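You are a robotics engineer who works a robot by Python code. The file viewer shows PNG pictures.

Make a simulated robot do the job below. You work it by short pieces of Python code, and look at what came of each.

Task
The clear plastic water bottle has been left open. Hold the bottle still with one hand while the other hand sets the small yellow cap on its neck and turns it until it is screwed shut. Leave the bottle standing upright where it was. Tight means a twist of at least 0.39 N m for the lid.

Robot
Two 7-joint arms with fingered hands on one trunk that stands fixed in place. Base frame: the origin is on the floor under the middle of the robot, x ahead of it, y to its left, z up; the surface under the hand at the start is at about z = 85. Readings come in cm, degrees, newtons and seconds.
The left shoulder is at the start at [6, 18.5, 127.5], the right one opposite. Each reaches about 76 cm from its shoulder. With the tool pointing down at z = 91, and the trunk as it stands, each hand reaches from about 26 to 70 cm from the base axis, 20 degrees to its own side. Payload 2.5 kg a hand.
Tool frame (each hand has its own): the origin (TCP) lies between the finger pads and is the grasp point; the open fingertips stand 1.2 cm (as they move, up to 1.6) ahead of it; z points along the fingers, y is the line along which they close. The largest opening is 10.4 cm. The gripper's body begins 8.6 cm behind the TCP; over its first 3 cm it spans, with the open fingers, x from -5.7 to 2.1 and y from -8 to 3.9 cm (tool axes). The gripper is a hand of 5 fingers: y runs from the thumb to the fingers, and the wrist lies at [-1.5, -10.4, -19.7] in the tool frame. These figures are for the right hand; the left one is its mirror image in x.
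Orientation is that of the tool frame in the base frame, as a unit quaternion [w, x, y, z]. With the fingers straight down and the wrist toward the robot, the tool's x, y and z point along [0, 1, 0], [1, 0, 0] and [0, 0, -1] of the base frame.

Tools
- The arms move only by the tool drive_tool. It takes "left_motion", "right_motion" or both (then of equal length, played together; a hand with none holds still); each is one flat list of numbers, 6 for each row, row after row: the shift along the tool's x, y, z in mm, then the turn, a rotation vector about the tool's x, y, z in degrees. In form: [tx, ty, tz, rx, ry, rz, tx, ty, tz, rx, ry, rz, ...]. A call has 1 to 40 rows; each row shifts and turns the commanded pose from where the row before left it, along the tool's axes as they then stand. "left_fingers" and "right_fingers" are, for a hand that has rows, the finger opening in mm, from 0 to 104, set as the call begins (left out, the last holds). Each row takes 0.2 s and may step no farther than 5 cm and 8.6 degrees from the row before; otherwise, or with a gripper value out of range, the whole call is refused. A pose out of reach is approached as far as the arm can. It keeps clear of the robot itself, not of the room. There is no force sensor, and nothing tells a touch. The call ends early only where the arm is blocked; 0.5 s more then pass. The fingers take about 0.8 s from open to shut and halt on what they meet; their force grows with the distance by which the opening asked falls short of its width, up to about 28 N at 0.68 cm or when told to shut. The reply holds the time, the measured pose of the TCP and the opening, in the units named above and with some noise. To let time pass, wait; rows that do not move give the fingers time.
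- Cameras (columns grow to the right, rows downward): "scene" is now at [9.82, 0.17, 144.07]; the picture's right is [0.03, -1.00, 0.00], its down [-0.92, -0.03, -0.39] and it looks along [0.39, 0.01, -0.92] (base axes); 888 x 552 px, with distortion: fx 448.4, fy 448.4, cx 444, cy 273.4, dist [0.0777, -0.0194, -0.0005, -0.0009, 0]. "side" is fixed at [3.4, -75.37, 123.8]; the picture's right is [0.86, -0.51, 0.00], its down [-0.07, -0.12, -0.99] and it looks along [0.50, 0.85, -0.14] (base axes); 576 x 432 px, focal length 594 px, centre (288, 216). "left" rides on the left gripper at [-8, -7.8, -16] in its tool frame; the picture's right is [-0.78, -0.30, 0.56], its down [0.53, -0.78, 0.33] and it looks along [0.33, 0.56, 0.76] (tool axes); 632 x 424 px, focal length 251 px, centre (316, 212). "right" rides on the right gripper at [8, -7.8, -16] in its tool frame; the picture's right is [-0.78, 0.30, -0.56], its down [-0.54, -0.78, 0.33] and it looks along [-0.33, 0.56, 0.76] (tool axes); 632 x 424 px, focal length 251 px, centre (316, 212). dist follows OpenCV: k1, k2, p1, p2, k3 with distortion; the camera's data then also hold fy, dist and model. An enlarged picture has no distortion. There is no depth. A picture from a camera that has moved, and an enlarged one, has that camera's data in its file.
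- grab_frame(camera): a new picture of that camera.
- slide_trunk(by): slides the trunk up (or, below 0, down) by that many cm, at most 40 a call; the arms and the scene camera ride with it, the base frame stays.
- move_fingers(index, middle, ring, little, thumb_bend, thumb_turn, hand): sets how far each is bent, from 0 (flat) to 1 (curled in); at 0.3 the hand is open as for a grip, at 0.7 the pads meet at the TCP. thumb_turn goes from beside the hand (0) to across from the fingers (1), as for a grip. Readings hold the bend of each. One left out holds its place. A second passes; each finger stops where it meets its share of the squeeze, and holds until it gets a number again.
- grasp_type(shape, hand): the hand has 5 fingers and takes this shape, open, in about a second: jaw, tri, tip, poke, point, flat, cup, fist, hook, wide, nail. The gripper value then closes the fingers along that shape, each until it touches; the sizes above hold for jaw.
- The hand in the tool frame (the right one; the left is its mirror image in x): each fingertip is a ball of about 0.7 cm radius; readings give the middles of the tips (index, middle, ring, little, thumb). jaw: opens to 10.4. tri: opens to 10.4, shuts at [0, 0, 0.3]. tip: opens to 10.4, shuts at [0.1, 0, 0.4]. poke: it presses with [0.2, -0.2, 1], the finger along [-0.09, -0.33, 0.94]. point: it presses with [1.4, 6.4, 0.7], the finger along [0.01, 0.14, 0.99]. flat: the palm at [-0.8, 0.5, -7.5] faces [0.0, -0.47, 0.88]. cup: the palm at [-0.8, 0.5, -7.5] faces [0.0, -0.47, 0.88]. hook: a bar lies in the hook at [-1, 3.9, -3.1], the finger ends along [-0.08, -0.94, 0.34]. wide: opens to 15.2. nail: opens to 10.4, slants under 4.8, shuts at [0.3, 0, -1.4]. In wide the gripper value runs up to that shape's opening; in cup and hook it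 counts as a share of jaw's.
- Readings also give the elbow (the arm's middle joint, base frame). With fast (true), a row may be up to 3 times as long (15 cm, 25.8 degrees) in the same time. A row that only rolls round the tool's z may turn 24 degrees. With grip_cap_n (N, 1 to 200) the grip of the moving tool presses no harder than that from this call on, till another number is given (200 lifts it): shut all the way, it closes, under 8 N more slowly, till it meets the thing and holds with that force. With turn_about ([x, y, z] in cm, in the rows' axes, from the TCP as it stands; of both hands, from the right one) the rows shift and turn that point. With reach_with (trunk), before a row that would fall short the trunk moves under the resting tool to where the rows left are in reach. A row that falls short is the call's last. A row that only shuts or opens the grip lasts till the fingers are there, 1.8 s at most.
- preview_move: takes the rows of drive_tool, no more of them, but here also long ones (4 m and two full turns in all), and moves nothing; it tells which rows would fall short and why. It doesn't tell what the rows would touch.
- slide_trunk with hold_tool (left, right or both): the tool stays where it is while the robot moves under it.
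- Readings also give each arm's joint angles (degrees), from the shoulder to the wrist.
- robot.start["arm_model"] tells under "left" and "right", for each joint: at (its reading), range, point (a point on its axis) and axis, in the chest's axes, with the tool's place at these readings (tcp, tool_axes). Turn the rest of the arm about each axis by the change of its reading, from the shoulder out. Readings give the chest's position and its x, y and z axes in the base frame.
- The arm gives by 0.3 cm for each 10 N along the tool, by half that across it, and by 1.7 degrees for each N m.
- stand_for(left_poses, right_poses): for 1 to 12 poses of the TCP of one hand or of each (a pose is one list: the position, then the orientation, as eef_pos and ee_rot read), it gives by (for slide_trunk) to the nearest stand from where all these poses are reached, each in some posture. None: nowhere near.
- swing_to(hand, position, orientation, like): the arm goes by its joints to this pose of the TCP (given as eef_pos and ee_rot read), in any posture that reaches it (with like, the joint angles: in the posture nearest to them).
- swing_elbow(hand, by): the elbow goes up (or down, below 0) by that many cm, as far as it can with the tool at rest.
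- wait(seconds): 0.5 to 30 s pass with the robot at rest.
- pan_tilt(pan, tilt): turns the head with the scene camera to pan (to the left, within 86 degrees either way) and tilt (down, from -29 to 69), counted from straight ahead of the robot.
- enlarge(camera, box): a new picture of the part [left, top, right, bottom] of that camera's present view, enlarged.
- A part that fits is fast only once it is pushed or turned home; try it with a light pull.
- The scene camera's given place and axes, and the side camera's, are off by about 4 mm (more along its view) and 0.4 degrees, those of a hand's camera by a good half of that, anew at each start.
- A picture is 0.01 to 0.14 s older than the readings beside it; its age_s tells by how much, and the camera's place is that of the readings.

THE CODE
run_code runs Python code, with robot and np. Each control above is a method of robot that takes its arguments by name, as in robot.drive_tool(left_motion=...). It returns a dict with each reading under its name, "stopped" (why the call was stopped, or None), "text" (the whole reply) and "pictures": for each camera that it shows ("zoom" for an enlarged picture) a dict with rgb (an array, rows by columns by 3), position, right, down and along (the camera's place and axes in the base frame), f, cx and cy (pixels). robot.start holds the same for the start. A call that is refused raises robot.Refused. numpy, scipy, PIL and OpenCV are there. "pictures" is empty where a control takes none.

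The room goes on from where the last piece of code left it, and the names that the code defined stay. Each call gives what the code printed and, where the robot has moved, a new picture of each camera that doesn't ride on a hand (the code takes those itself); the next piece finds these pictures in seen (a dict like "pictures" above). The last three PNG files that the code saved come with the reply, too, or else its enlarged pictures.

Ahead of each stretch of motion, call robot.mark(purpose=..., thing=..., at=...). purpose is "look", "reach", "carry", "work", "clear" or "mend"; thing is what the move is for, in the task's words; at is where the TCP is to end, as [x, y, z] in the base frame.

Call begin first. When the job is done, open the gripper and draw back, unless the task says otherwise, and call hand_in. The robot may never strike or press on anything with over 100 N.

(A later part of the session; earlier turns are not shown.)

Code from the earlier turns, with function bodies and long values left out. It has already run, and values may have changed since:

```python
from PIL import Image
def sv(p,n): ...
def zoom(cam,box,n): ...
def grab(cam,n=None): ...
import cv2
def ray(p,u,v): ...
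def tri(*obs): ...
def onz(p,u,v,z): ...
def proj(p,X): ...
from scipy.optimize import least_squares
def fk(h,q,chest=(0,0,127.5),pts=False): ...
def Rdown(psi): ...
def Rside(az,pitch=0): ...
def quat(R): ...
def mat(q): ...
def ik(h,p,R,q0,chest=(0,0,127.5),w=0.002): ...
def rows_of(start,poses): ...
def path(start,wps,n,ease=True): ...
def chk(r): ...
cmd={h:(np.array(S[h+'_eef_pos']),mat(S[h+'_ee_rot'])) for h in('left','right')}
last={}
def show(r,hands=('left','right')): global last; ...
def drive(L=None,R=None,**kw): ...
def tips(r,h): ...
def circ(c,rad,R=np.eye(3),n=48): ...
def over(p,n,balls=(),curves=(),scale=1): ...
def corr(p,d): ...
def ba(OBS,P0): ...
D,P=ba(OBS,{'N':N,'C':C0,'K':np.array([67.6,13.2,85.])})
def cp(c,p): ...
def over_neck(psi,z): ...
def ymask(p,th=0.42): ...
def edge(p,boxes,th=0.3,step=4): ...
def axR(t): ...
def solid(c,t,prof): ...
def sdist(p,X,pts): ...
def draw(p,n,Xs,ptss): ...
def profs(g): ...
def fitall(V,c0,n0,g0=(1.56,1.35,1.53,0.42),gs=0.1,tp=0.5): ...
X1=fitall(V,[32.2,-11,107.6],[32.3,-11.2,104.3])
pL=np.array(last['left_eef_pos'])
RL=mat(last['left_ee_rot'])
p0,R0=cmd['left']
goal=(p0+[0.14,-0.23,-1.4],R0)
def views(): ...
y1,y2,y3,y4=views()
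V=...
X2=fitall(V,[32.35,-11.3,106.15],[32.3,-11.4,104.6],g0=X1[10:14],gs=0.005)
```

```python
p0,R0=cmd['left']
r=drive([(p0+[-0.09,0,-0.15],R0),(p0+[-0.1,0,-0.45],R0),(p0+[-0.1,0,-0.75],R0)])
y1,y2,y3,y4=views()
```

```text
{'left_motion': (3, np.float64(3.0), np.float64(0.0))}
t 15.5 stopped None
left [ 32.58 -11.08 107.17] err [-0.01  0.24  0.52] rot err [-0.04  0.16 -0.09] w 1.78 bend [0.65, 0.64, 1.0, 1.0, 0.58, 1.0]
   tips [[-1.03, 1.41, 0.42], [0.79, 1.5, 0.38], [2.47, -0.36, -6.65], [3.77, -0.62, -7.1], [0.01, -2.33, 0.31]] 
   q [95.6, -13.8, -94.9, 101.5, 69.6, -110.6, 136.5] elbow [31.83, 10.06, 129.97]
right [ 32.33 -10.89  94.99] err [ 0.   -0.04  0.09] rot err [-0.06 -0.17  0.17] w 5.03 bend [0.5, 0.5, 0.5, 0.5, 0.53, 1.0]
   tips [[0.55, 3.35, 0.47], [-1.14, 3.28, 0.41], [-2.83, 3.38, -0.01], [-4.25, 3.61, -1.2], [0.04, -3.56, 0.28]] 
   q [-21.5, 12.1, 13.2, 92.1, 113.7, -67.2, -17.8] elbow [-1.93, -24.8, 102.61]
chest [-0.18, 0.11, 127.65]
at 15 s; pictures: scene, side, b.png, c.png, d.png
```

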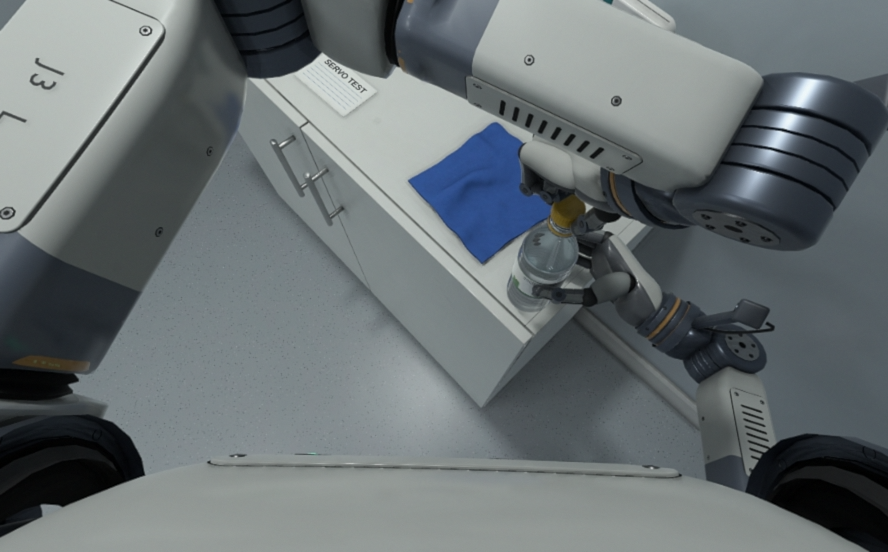

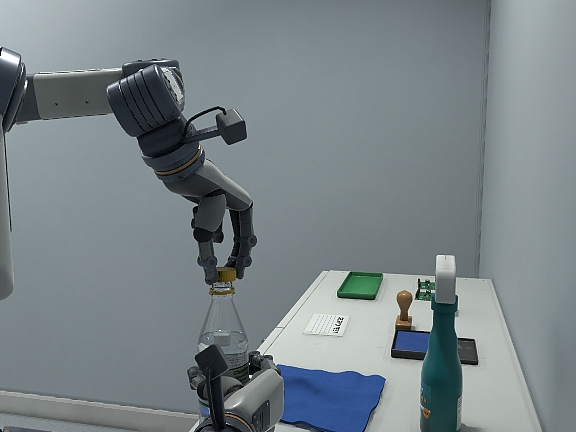

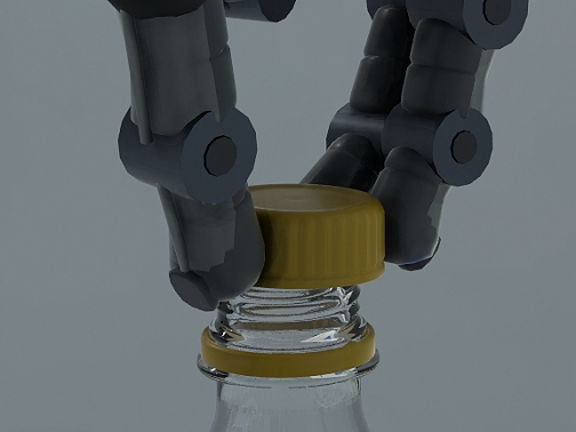

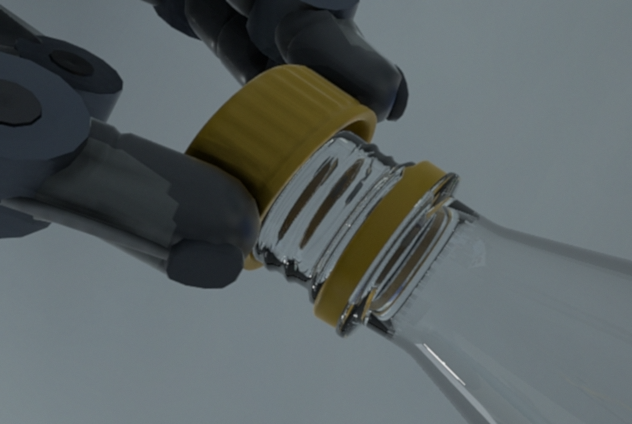

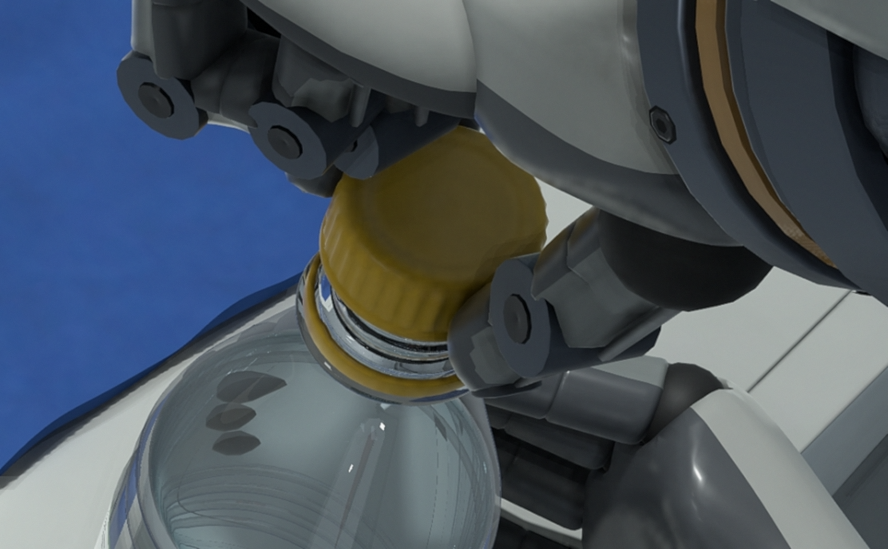

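```python
def edge(p,boxes,th=0.3,step=4):
    y,m=ymask(p,th); m=cv2.morphologyEx(m,cv2.MORPH_CLOSE,np.ones((5,5),np.uint8)); cs,_=cv2.findContours(m,cv2.RETR_EXTERNAL,cv2.CHAIN_APPROX_NONE)
    pts=np.concatenate([c[:,0] for c in cs if len(c)>40]).astype(float)
    k=np.zeros(len(pts),bool)
    for a,b,c,d in boxes: k|=(pts[:,0]>=a)&(pts[:,0]<=c)&(pts[:,1]>=b)&(pts[:,1]<=d)
    return pts[k][::step]+0.5
V=[('left',y1,edge(y1,[(225,195,250,255),(315,165,335,185),(255,155,290,180)]),np.zeros((0,2))),
   ('side',y2,edge(y2,[(265,170,365,197),(375,205,395,280),(265,278,380,294)],0.22),edge(y2,[(195,335,210,365),(366,335,392,362),(215,362,365,385)])),
   ('right',y3,edge(y3,[(192,55,290,135),(350,100,380,125),(235,259,255,275)],0.22),edge(y3,[(410,150,445,167),(308,300,335,330)])),
   ('scene',y4,edge(y4,[(530,165,560,235),(312,205,330,260),(340,295,440,345)]),edge(y4,[(295,275,312,320),(365,385,450,402)]))]
X3=fitall(V,[32.35,-11.3,106.05],[32.3,-11.4,104.6],g0=X1[10:14],gs=0.005)
print(X3[:3]-X3[5:8])
w1=zoom('right',[135,135,205,195],'b.png'); w2=zoom('left',[310,220,370,290],'c.png')
```

```text
cap bottom [ 32.36 -11.28 106.02] tilt [-1.7   1.98] ring [ 32.2  -11.3  104.55] [ 0.15 -0.27] sizes [1.55 1.27 1.49 0.39] 
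cam [ 0.01  0.02 -0.02 -0.04 -0.07  0.01  0.11 -0.    0.06 -0.    0.   -0.04] rms 0.0278336518204738
[0.16 0.01 1.46]
at 15 s; pictures: a.png, b.png, c.png
```

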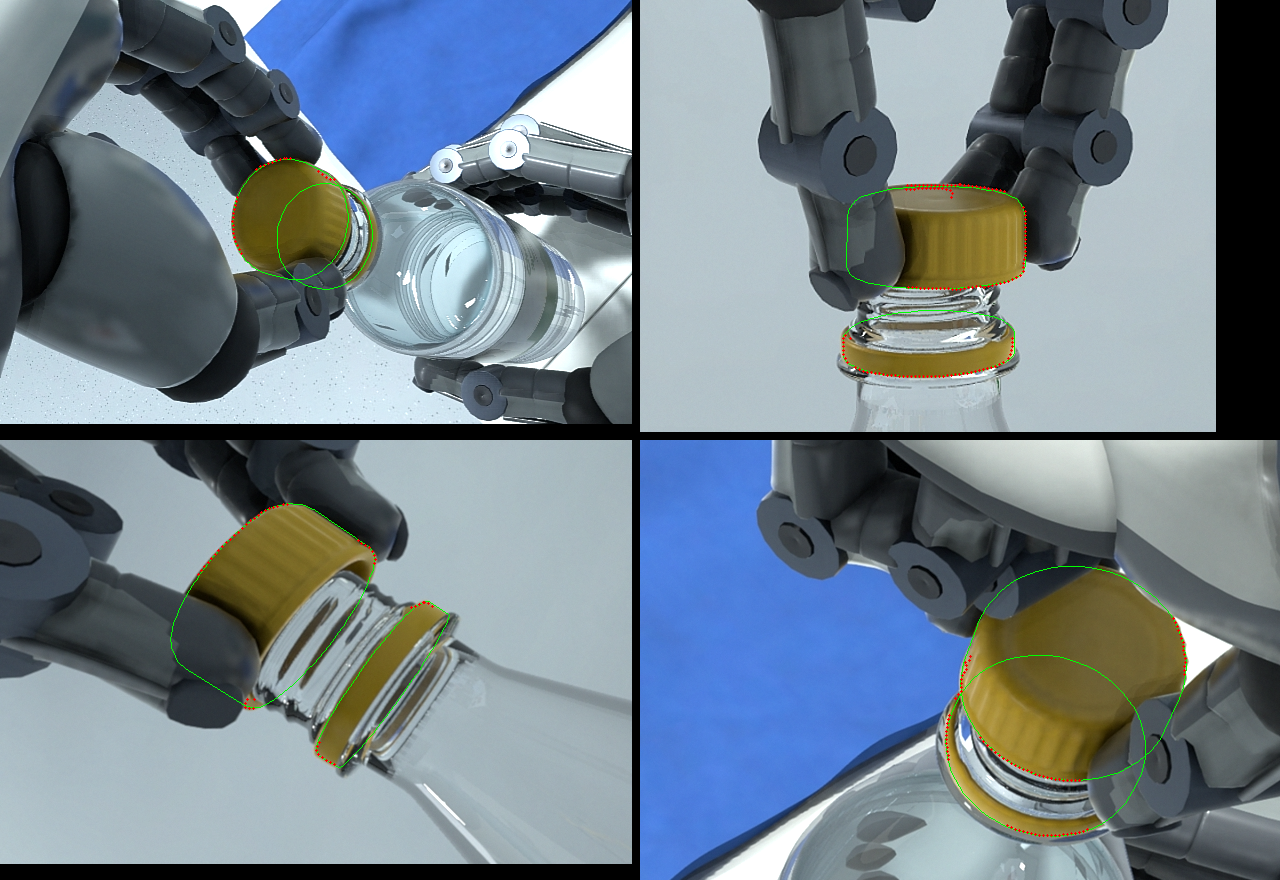

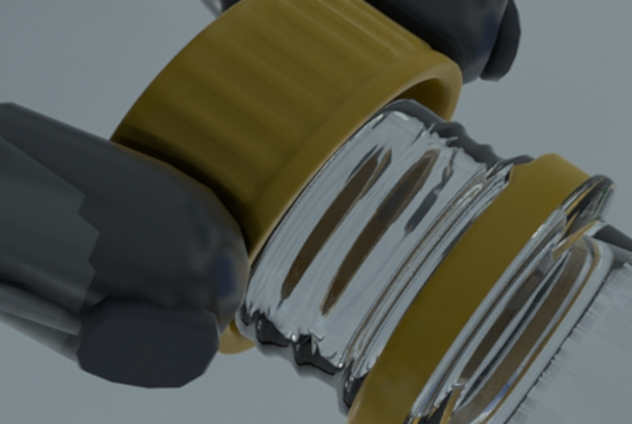

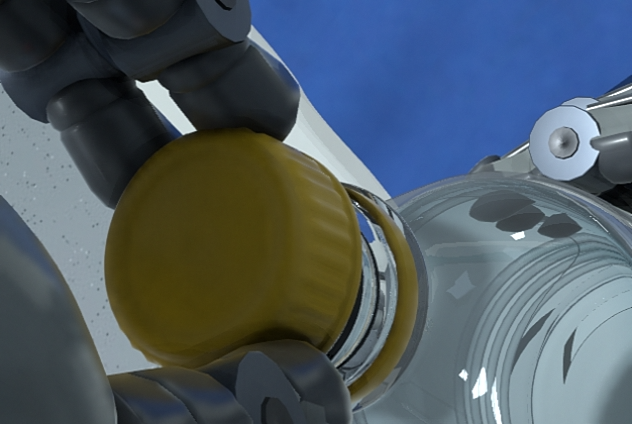

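```python
p0,R0=cmd['left']
robot.mark(purpose='mend',thing='the small yellow cap, caught on the rim of the neck',at=[round(float(v),2) for v in p0+[-0.16,-0.07,0.15]])
r=drive([(p0+[0,0,0.55],R0),(p0+[-0.16,-0.07,0.65],R0),(p0+[-0.16,-0.07,0.45],R0),(p0+[-0.16,-0.07,0.15],R0)])
y1,y2,y3,y4=views()
```

```text
{'left_motion': (4, np.float64(5.5), np.float64(0.0))}
t 16.6 stopped None
left [ 32.3  -11.2  106.97] err [-0.13  0.19  0.17] rot err [ 0.03  0.25 -0.25] w 1.75 bend [0.64, 0.64, 1.0, 1.0, 0.58, 1.0]
   tips [[-1.03, 1.41, 0.42], [0.79, 1.5, 0.38], [2.47, -0.36, -6.65], [3.77, -0.62, -7.1], [0.01, -2.33, 0.31]] 
   q [95.3, -14.2, -95.1, 101.7, 69.7, -110.9, 137.1] elbow [31.66, 10.0, 130.01]
right [ 32.37 -10.88  94.99] err [ 0.04 -0.03  0.09] rot err [-0.06 -0.17  0.17] w 5.02 bend [0.5, 0.5, 0.5, 0.5, 0.53, 1.0]
   tips [[0.55, 3.35, 0.47], [-1.14, 3.28, 0.41], [-2.83, 3.23, -0.03], [-4.25, 3.61, -1.2], [0.04, -3.56, 0.28]] 
   q [-21.5, 12.1, 13.2, 92.2, 113.7, -67.1, -17.7] elbow [-1.65, -24.34, 102.6]
chest [0.05, 0.0, 127.74]
at 17 s; pictures: scene, side, b.png, c.png, d.png
```

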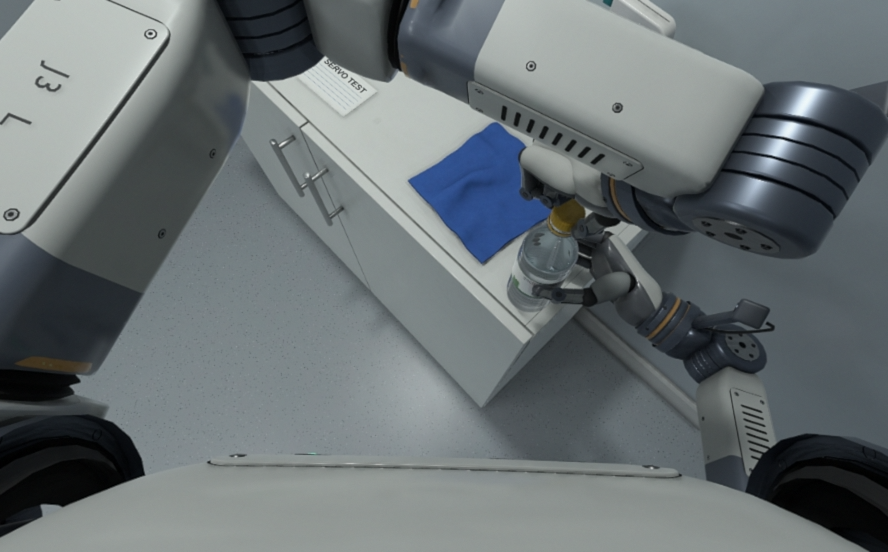

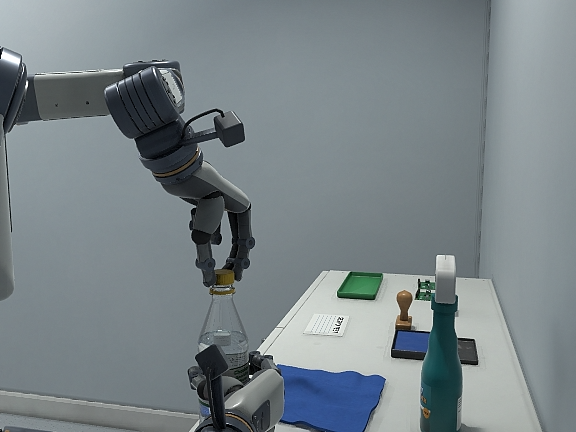

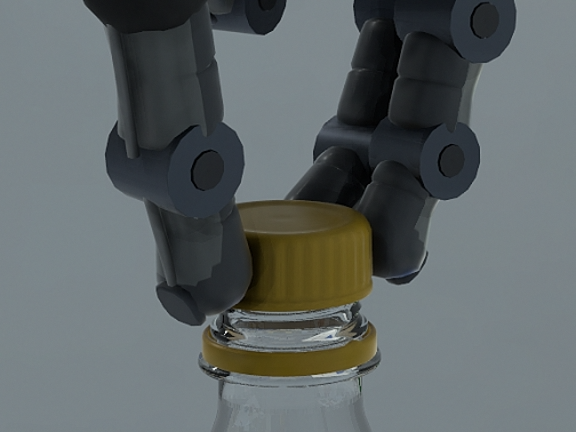

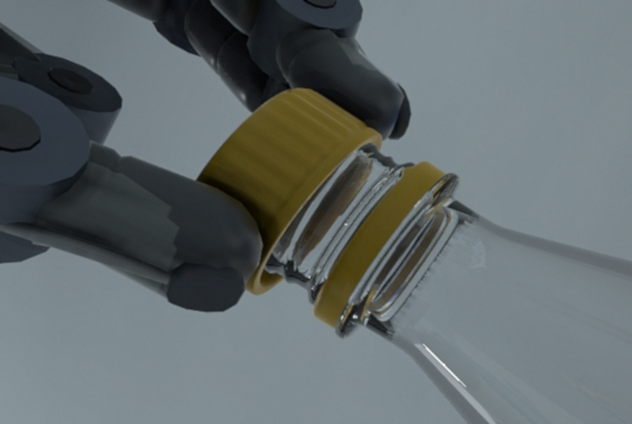

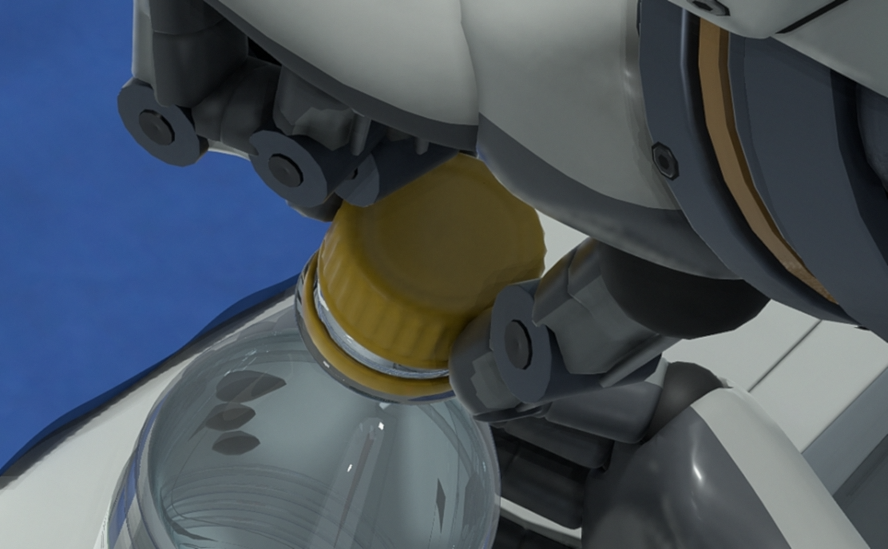

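```python
p0,R0=cmd['left']
robot.mark(purpose='carry',thing='the small yellow cap',at=[round(float(v),2) for v in p0+[0.07,0,-0.45]])
r=drive([(p0+[0.05,0,-0.22],R0),(p0+[0.07,0,-0.45],R0)])
y1,y2,y3,y4=views()
```

```text
{'left_motion': (2, np.float64(2.3), np.float64(0.0))}
t 17.2 stopped None
left [ 32.47 -11.17 106.74] err [-0.03  0.22  0.39] rot err [-0.1   0.06 -0.25] w 1.75 bend [0.64, 0.65, 1.0, 1.0, 0.58, 1.0]
   tips [[-1.03, 1.41, 0.42], [0.79, 1.5, 0.38], [2.47, -0.36, -6.65], [3.77, -0.62, -7.1], [0.01, -2.33, 0.31]] 
   q [95.0, -14.3, -95.6, 101.2, 69.1, -110.6, 136.9] elbow [31.48, 9.63, 129.67]
right [ 32.22 -10.78  94.98] err [-0.11  0.07  0.08] rot err [-0.06 -0.17  0.06] w 5.0 bend [0.5, 0.5, 0.5, 0.5, 0.55, 1.0]
   tips [[0.55, 3.35, 0.47], [-1.14, 3.28, 0.41], [-2.83, 3.23, -0.03], [-4.25, 3.61, -1.2], [0.04, -3.56, 0.28]] 
   q [-21.5, 12.1, 13.2, 92.1, 113.7, -67.1, -17.7] elbow [-2.02, -24.55, 102.31]
chest [0.02, 0.0, 127.76]
at 17 s; pictures: scene, side, b.png, c.png, d.png
```

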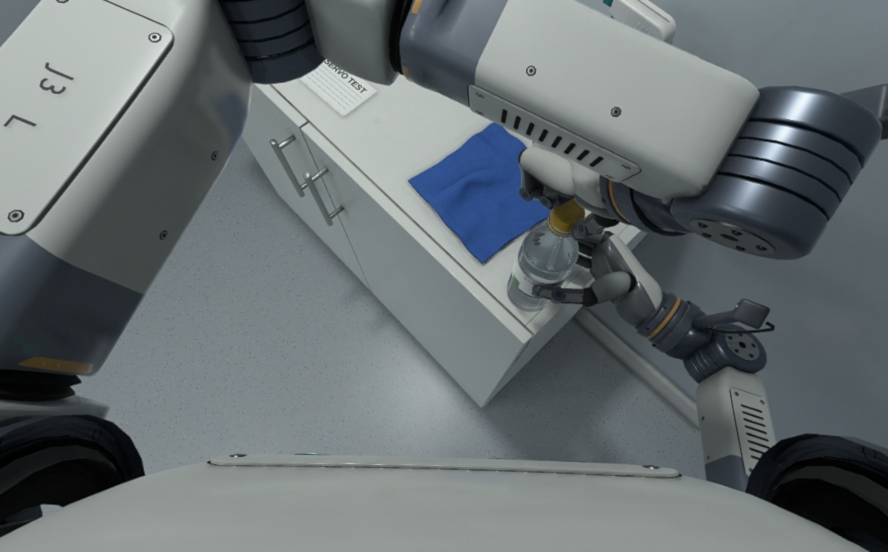

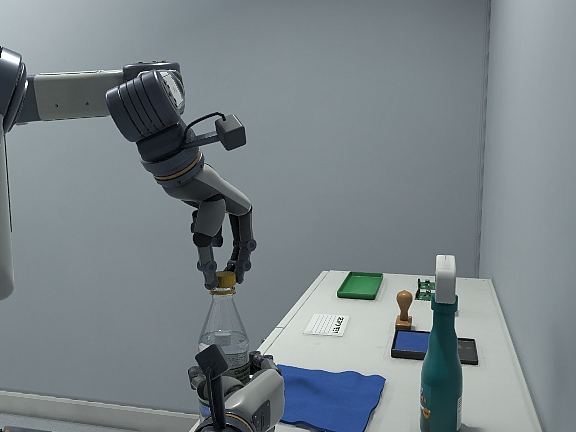

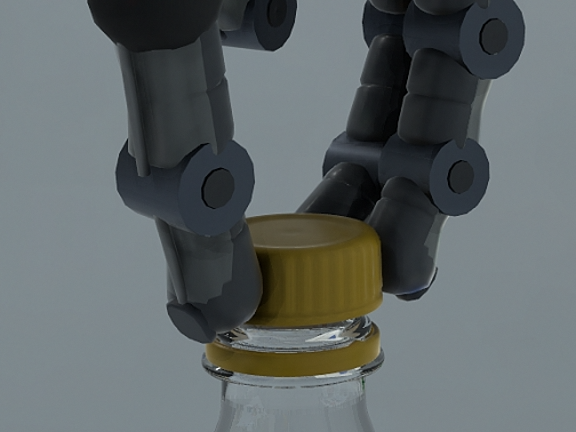

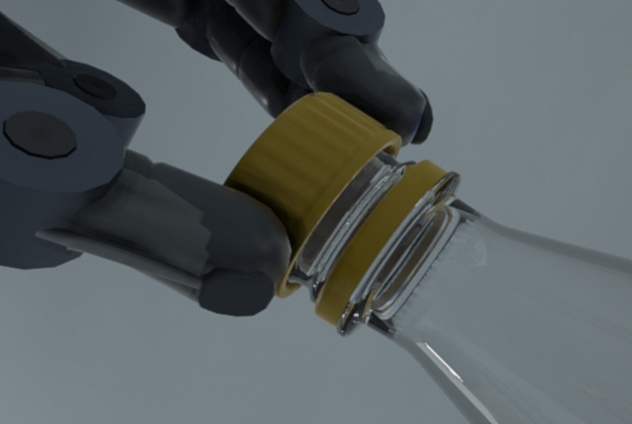

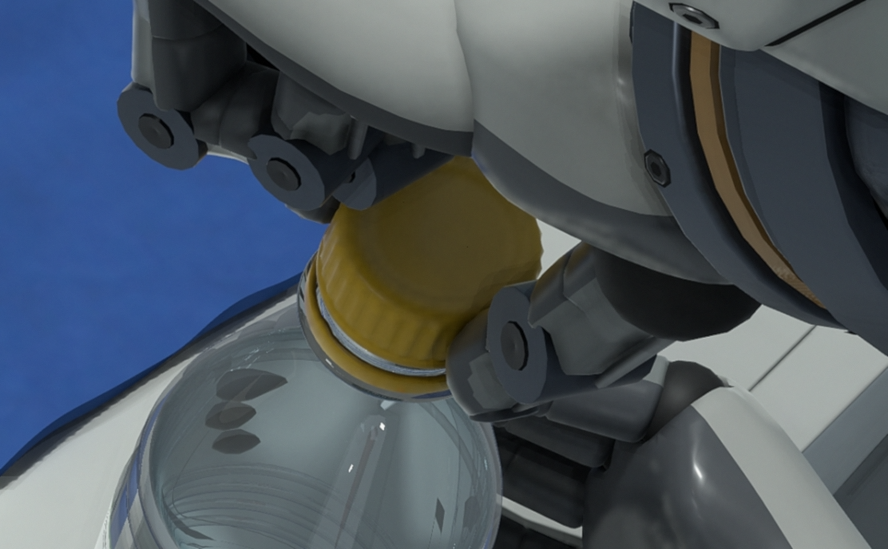

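```python
capT=np.array([-0.11,-0.27,0.0]); AX=np.array([32.32,-11.54,0]); psi=25
def on_axis(psi,z,ax=None):
    R=Rdown(psi); p=(AX if ax is None else ax)-R@capT; p[2]=z; return (p,R)
def turn(a,b,z0,z1,step=8.2,ax0=None,ax1=None):
    n=int(np.ceil(abs(b-a)/step))+1
    v=np.ones(n); v[0]=v[-1]=0.5; t=np.cumsum(v)/v.sum()
    ax0=AX if ax0 is None else ax0; ax1=ax0 if ax1 is None else ax1
    return [on_axis(a+(b-a)*s,z0+(z1-z0)*s,ax0+(ax1-ax0)*s) for s in t]
print(cmd['left'][0],on_axis(25,106.35)[0])
L=turn(25,-75,106.37,106.3)
robot.mark(purpose='work',thing='screw the small yellow cap onto the bottle',at=[round(float(v),2) for v in L[-1][0]])
r=drive(L)
y1,y2,y3,y4=views(); sv(y1,'d.png')
```

```text
[ 32.5  -11.39 106.35] [ 32.52 -11.33 106.35]
{'left_motion': (14, np.float64(0.7), np.float64(7.7))}
t 20.5 stopped None
left [ 32.47 -11.72 106.63] err [-0.03  0.05  0.33] rot err [-0.34 -0.04  0.17] w 1.76 bend [0.65, 0.65, 1.0, 1.0, 0.58, 1.0]
   tips [[-1.04, 1.27, 0.4], [0.74, 1.38, 0.35], [2.47, -0.36, -6.65], [3.77, -0.62, -7.1], [0.01, -2.39, 0.33]] 
   q [94.0, 17.4, -96.5, 114.8, 73.8, -49.8, 29.5] elbow [32.26, 24.94, 129.05]
right [ 32.21 -10.8   94.96] err [-0.12  0.05  0.06] rot err [ 0.06 -0.17  0.06] w 5.0 bend [0.5, 0.5, 0.5, 0.5, 0.53, 1.0]
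   tips [[0.55, 3.35, 0.47], [-1.14, 3.28, 0.41], [-2.83, 3.23, -0.03], [-4.25, 3.61, -1.2], [0.11, -3.55, 0.34]] 
   q [-21.7, 12.2, 13.2, 92.6, 113.8, -67.0, -17.5] elbow [-1.85, -24.7, 102.32]
chest [0.04, -0.05, 127.51]
at 20 s; pictures: scene, side, b.png, c.png, d.png
```

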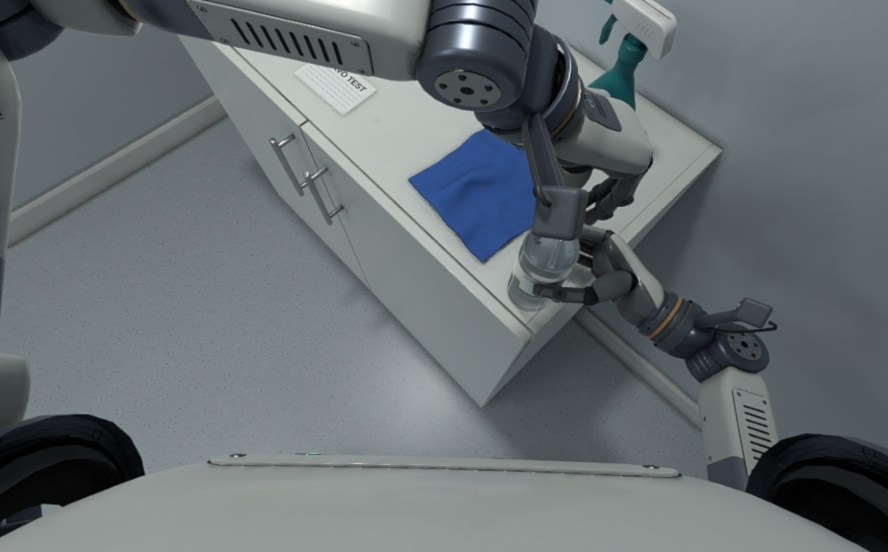

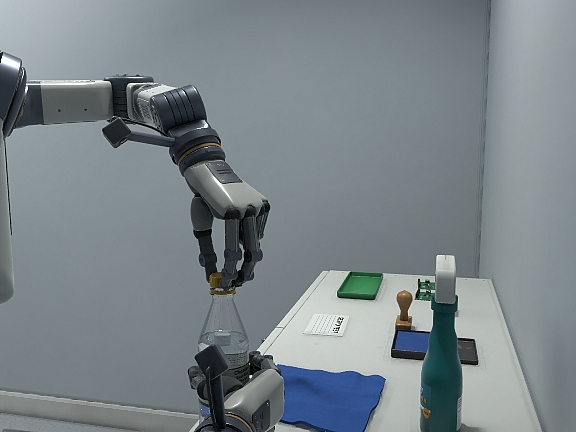

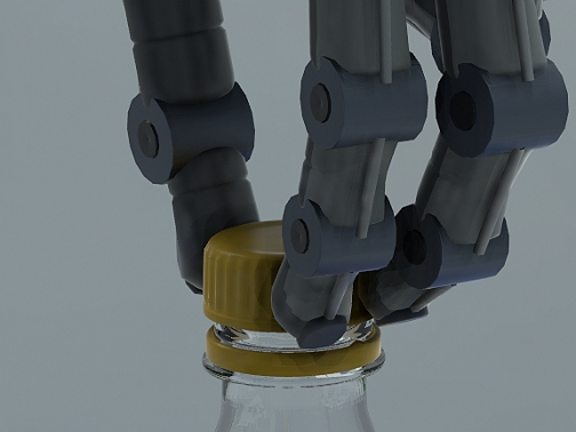

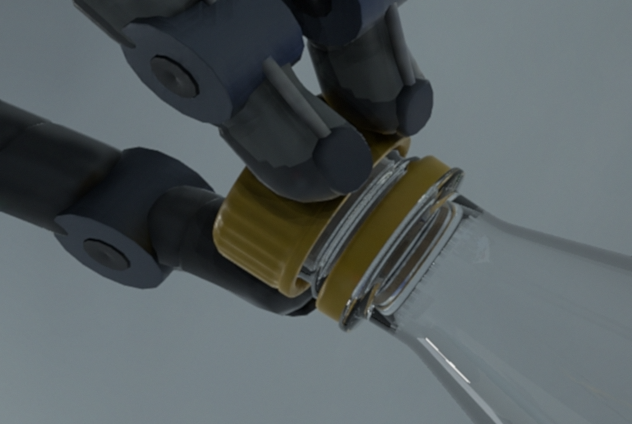

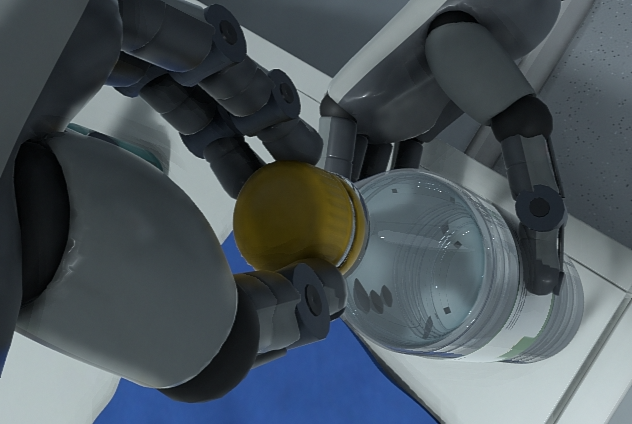

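```python
AX2=np.array([32.33,-11.45,0])
L=turn(-75,-195,106.3,106.22,ax0=AX,ax1=AX2)
pv=robot.preview_move(left_motion=rows_of(cmd['left'],L)); print(pv['text'])
assert pv['text'].startswith('every row')
robot.mark(purpose='work',thing='screw the small yellow cap onto the bottle',at=[round(float(v),2) for v in L[-1][0]])
r=drive(L); AX=AX2
y1,y2,y3,y4=views(); sv(y1,'d.png')
```

```text
every row is in reach
left fingertips at the last pose, as now bent (base frame): [[31.0, -10.2, 105.8], [30.4, -11.9, 105.8], [31.7, -14.0, 112.8], [31.6, -15.2, 113.3], [34.3, -12.1, 105.9]]
{'left_motion': (16, np.float64(0.5), np.float64(8.0))}
t 24.2 stopped None
left [ 32.07 -11.44 106.43] err [0.03 0.05 0.21] rot err [0.02 0.16 0.05] w 1.79 bend [0.65, 0.65, 1.0, 1.0, 0.58, 1.0]
   tips [[-0.94, 1.25, 0.4], [0.73, 1.41, 0.29], [2.47, -0.36, -6.65], [3.77, -0.62, -7.1], [0.03, -2.29, 0.39]] 
   q [87.3, -18.4, -89.8, 51.3, 119.1, -109.8, -119.7] elbow [30.81, 8.39, 126.45]
right [ 32.19 -10.98  94.95] err [-0.14 -0.13  0.05] rot err [-0.06 -0.17  0.06] w 4.99 bend [0.5, 0.5, 0.5, 0.5, 0.54, 1.0]
   tips [[0.55, 3.35, 0.47], [-1.14, 3.28, 0.41], [-2.7, 3.25, 0.04], [-4.25, 3.61, -1.2], [0.11, -3.55, 0.34]] 
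   q [-21.5, 12.2, 13.2, 92.0, 113.9, -67.1, -17.8] elbow [-1.75, -24.57, 102.61]
chest [-0.08, -0.0, 127.65]
at 24 s; pictures: scene, side, b.png, c.png, d.png
```

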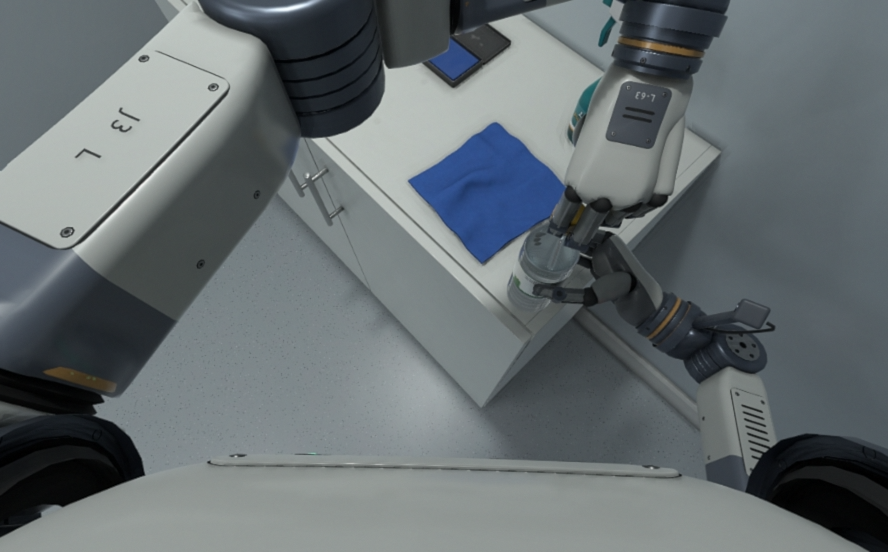

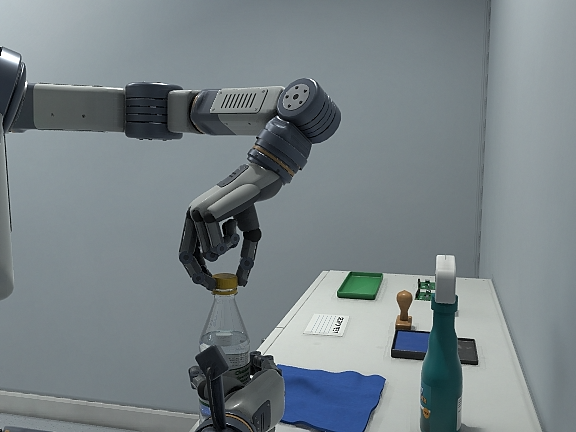

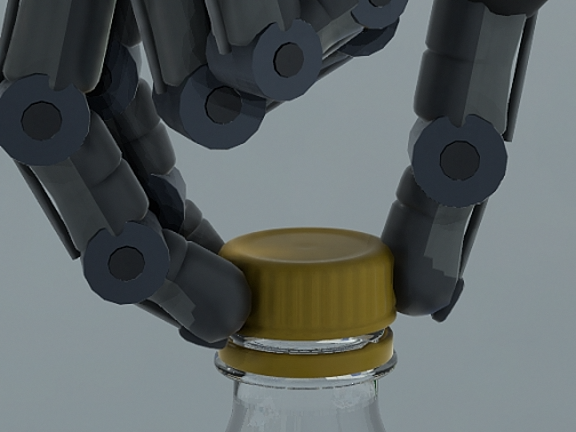

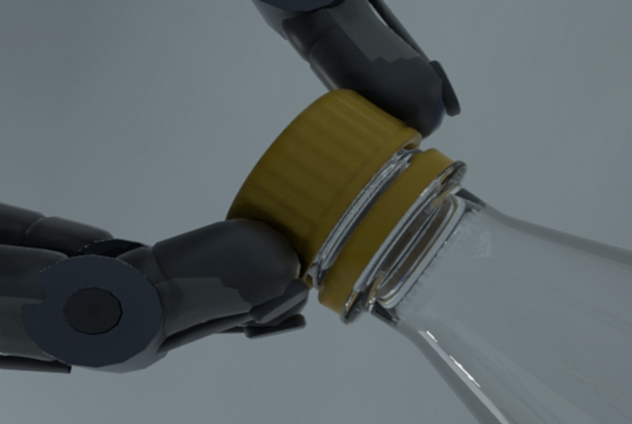

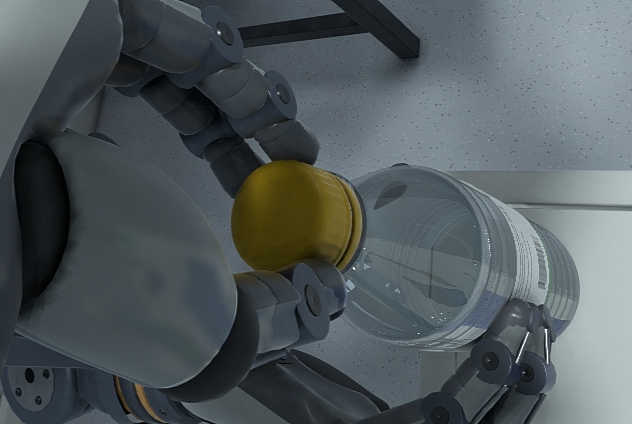

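```python
def unwind(a,b,z,ax,opening=58,step=15):
    n=int(np.ceil(abs(b-a)/step))+1
    v=np.ones(n); v[0]=v[-1]=0.5; d=-(b-a)*v/v.sum()
    goal=on_axis(b,z,ax)
    rows=[0]*6
    for x in d[:-1]: rows+=[0,0,0,0,0,round(float(x),4)]
    p,R=cmd['left']; c=p+R@capT; Rm=Rdown(b+d[-1]); cg=goal[0]+goal[1]@capT
    rows+=[float(v) for v in Rm.T@(cg-c)*10]+[0,0,float(d[-1])]
    print(chk(rows))
    robot.mark(purpose='reach',thing='a new grip on the small yellow cap',at=[round(float(v),2) for v in goal[0]])
    r=robot.drive_tool(left_motion=rows,left_fingers=opening,turn_about=[float(v) for v in capT])
    cmd['left']=goal; show(r); return r
AX=np.array([32.33,-11.52,0])
r=unwind(-195,20,106.2,AX)
y1,y2,y3,y4=views()
```

```text
(17, np.float64(0.7), np.float64(14.3))
t 29.0 stopped None
left [ 32.6  -11.35 106.26] err [ 0.05 -0.03  0.06] rot err [-0.07 -0.09  0.04] w 5.82 bend [0.47, 0.48, 0.95, 0.96, 0.48, 1.0]
   tips [[-0.87, 3.59, 0.44], [0.82, 3.62, 0.42], [2.48, -0.61, -5.48], [3.69, -0.94, -6.25], [0.01, -3.77, 0.29]] 
   q [92.4, -12.7, -94.0, 103.7, 64.7, -111.4, 132.2] elbow [31.94, 10.54, 128.37]
right [ 32.17 -10.91  94.96] err [-0.16 -0.06  0.06] rot err [-0.06 -0.17  0.17] w 5.0 bend [0.5, 0.5, 0.5, 0.5, 0.53, 1.0]
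   tips [[0.62, 3.19, 0.4], [-1.14, 3.28, 0.41], [-2.83, 3.26, -0.05], [-4.25, 3.61, -1.2], [-0.05, -3.54, 0.28]] 
   q [-21.9, 12.3, 13.2, 93.6, 113.6, -66.7, -16.7] elbow [-1.89, -24.87, 102.06]
chest [0.01, -0.04, 127.21]
at 29 s; pictures: scene, side, b.png, c.png, d.png
```

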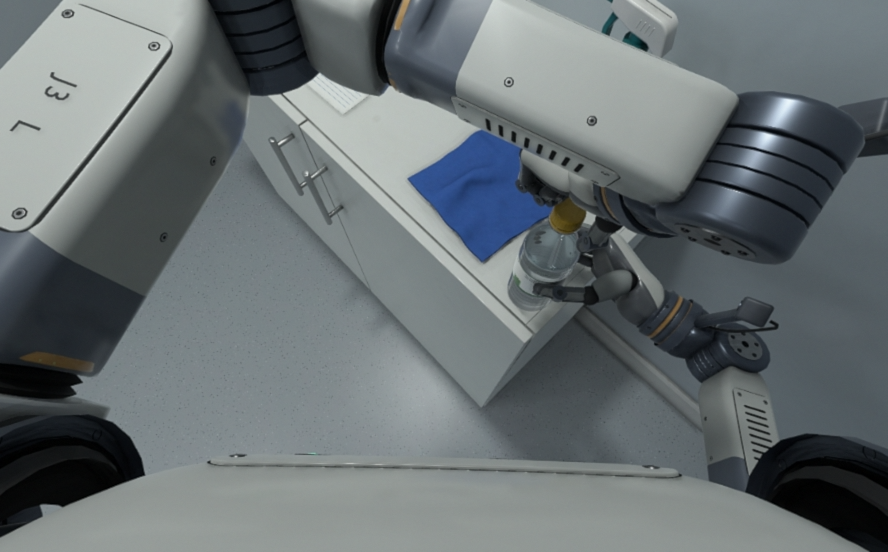

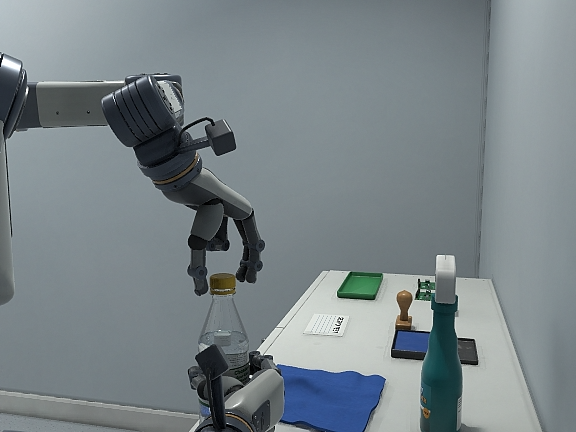

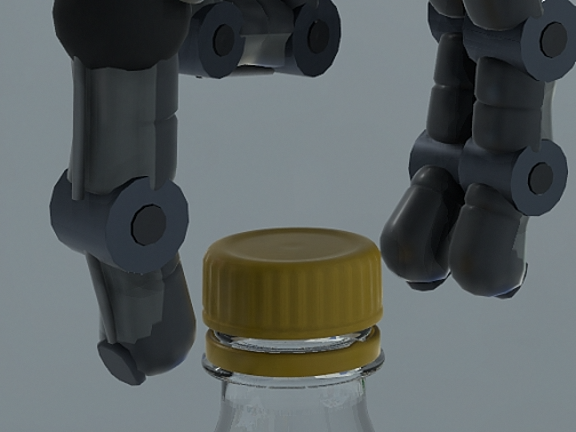

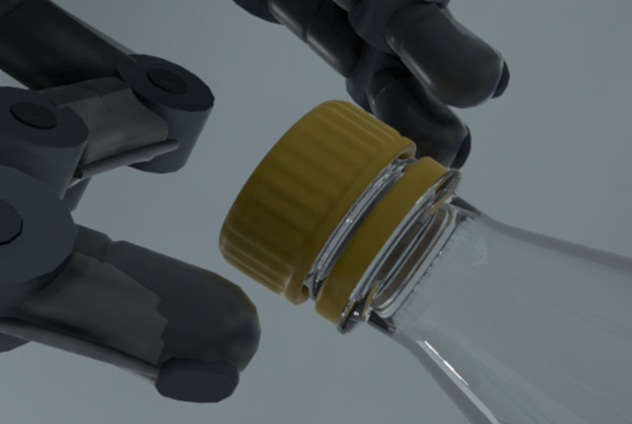

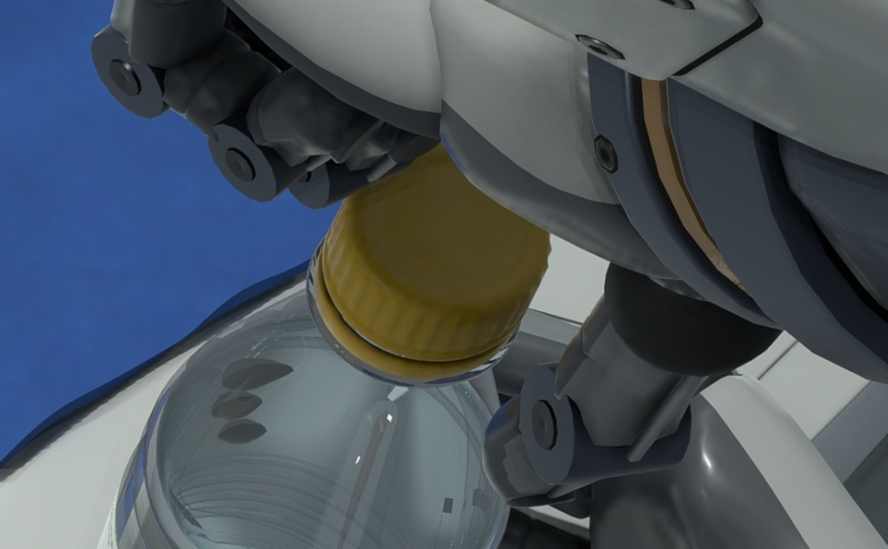

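```python
AX=np.array([32.27,-11.4,0])
lab0=zoom('scene',[495,225,595,320],'e.png'); lab0s=zoom('side',[185,320,265,400],'e.png')
r=drive([on_axis(20,106.2)])
r=drive([cmd['left']],left_fingers=0,grip_cap_n=200)
L=turn(20,-40,106.2,106.15)
robot.mark(purpose='work',thing='screw the small yellow cap tight',at=[round(float(v),2) for v in L[-1][0]])
r=drive(L)
y1,y2,y3,y4=views(); sv(y1,'d.png')
```

```text
{'left_motion': (1, np.float64(1.3), np.float64(0.0))}
t 29.5 stopped None
left [ 32.55 -11.24 106.13] err [ 0.06 -0.04 -0.07] rot err [-0.07 -0.09  0.04] w 5.82 bend [0.47, 0.48, 0.95, 0.96, 0.48, 1.0]
   tips [[-0.87, 3.59, 0.44], [0.82, 3.62, 0.42], [2.48, -0.61, -5.48], [3.69, -0.94, -6.25], [0.01, -3.77, 0.29]] 
   q [92.3, -12.5, -94.1, 104.0, 64.6, -111.4, 132.4] elbow [32.15, 10.74, 128.06]
right [ 32.18 -10.9   94.96] err [-0.15 -0.05  0.06] rot err [ 0.06 -0.17  0.17] w 5.0 bend [0.5, 0.5, 0.5, 0.5, 0.53, 1.0]
   tips [[0.62, 3.19, 0.4], [-1.14, 3.28, 0.41], [-2.83, 3.26, -0.05], [-4.25, 3.61, -1.2], [-0.05, -3.54, 0.28]] 
   q [-21.9, 12.3, 13.2, 93.6, 113.6, -66.7, -16.7] elbow [-1.89, -24.87, 102.06]
chest [0.01, -0.03, 127.21]
{'left_motion': (1, np.float64(0.0), np.float64(0.0))}
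t 31.6 stopped None
left [ 32.54 -11.27 106.09] err [ 0.05 -0.07 -0.11] rot err [ 0.07  0.09 -0.21] w 2.01 bend [0.62, 0.64, 0.98, 0.99, 0.59, 1.0]
   tips [[-0.92, 1.72, 0.44], [1.05, 1.55, 0.21], [2.58, -0.71, -6.02], [3.59, -0.81, -6.61], [0.0, -2.12, 0.28]] 
   q [92.3, -12.5, -94.1, 104.0, 64.6, -111.3, 132.4] elbow [32.15, 10.74, 128.06]
right [ 32.32 -10.81  95.03] err [-0.01  0.04  0.13] rot err [ 0.06 -0.17  0.17] w 4.95 bend [0.5, 0.5, 0.5, 0.5, 0.55, 1.0]
   tips [[0.65, 3.3, 0.41], [-1.14, 3.28, 0.41], [-2.83, 3.26, -0.05], [-4.25, 3.61, -1.2], [0.13, -3.46, 0.25]] 
   q [-21.9, 12.3, 13.2, 93.5, 113.6, -66.7, -16.7] elbow [-1.89, -24.87, 102.06]
chest [0.02, -0.04, 127.21]
{'left_motion': (9, np.float64(0.4), np.float64(7.5))}
t 33.9 stopped None
left [ 32.48 -11.52 106.08] err [-0.07 -0.03 -0.07] rot err [ 0.05 -0.1   0.41] w 1.91 bend [0.62, 0.66, 1.0, 1.0, 0.59, 0.98]
   tips [[-0.73, 1.72, 0.36], [0.87, 1.3, 0.29], [2.55, -0.42, -6.63], [3.72, -0.51, -7.04], [-0.71, -2.08, 0.33]] 
   q [92.2, 9.8, -96.3, 121.1, 52.3, -74.1, 78.8] elbow [32.88, 21.29, 128.68]
right [ 32.29 -10.99  94.97] err [-0.04 -0.14  0.07] rot err [ 0.   -0.34 -0.57] w 4.95 bend [0.51, 0.5, 0.5, 0.5, 0.55, 1.0]
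   tips [[0.51, 3.22, 0.5], [-1.14, 3.28, 0.41], [-2.73, 3.22, -0.09], [-4.25, 3.61, -1.2], [0.13, -3.46, 0.25]] 
   q [-21.7, 11.7, 13.4, 91.9, 113.9, -66.9, -18.4] elbow [-1.6, -24.05, 102.49]
chest [-0.05, -0.03, 127.88]
at 34 s; pictures: scene, side, b.png, c.png, d.png
```

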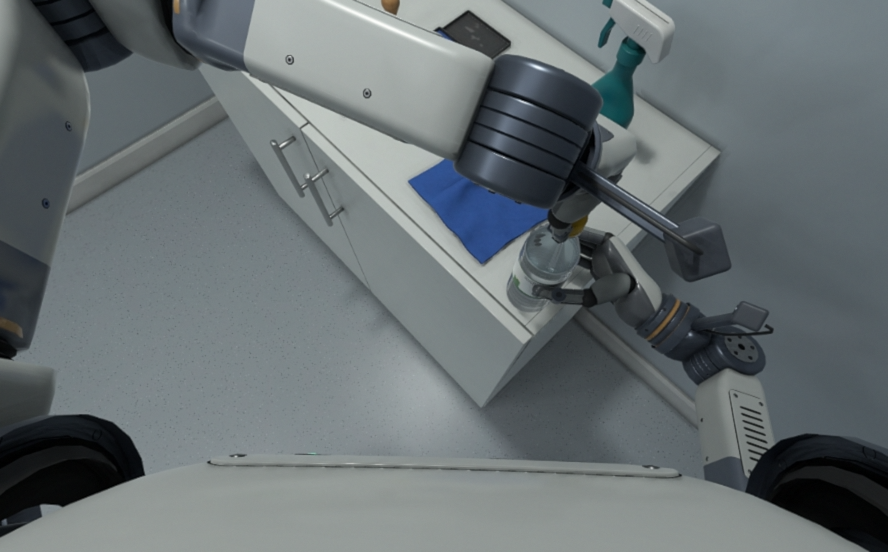

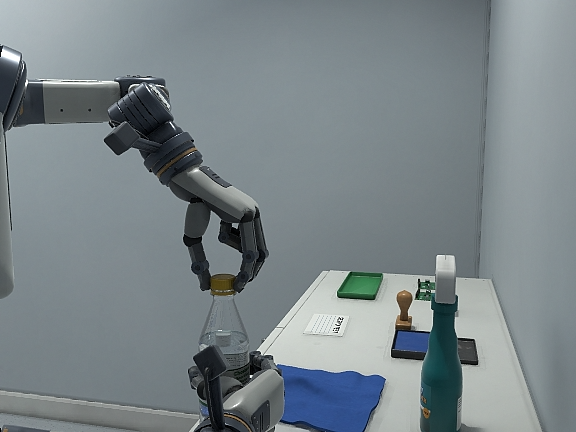

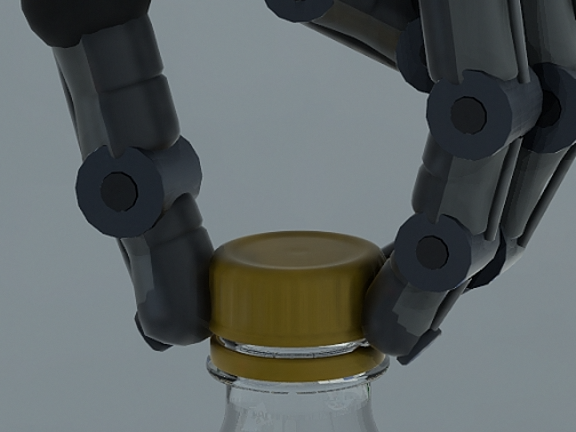

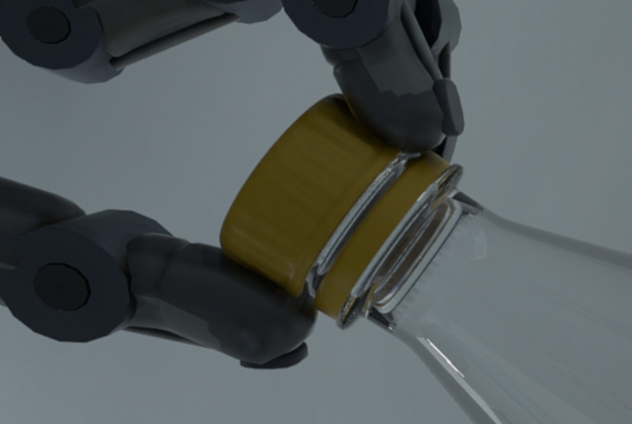

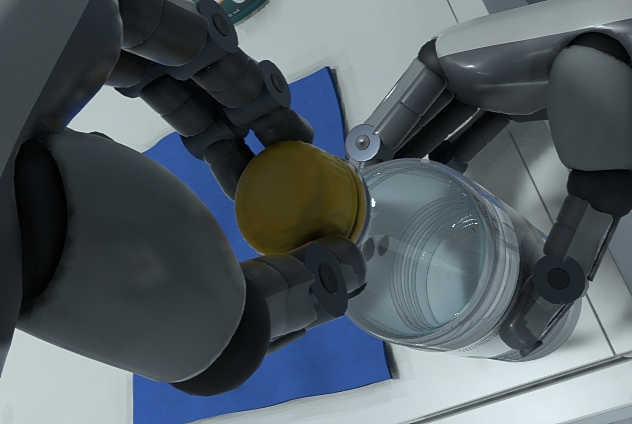

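```python
lab1=zoom('scene',[495,225,595,320],'e.png'); lab1s=zoom('side',[185,320,265,400],'e.png')
Image.fromarray(np.hstack([lab0['rgb'][:,120:760],lab1['rgb'][:,120:760]])).save('a.png')
Image.fromarray(np.hstack([lab0s['rgb'],lab1s['rgb']])).save('b.png')
c1=zoom('side',[200,268,248,304],'c.png')
rr=robot.grab_frame(camera='side'); print([k for k in rr])
```

```text
['stopped', 'text', 'taken', 'pictures']
at 34 s; pictures: a.png, b.png, c.png
```

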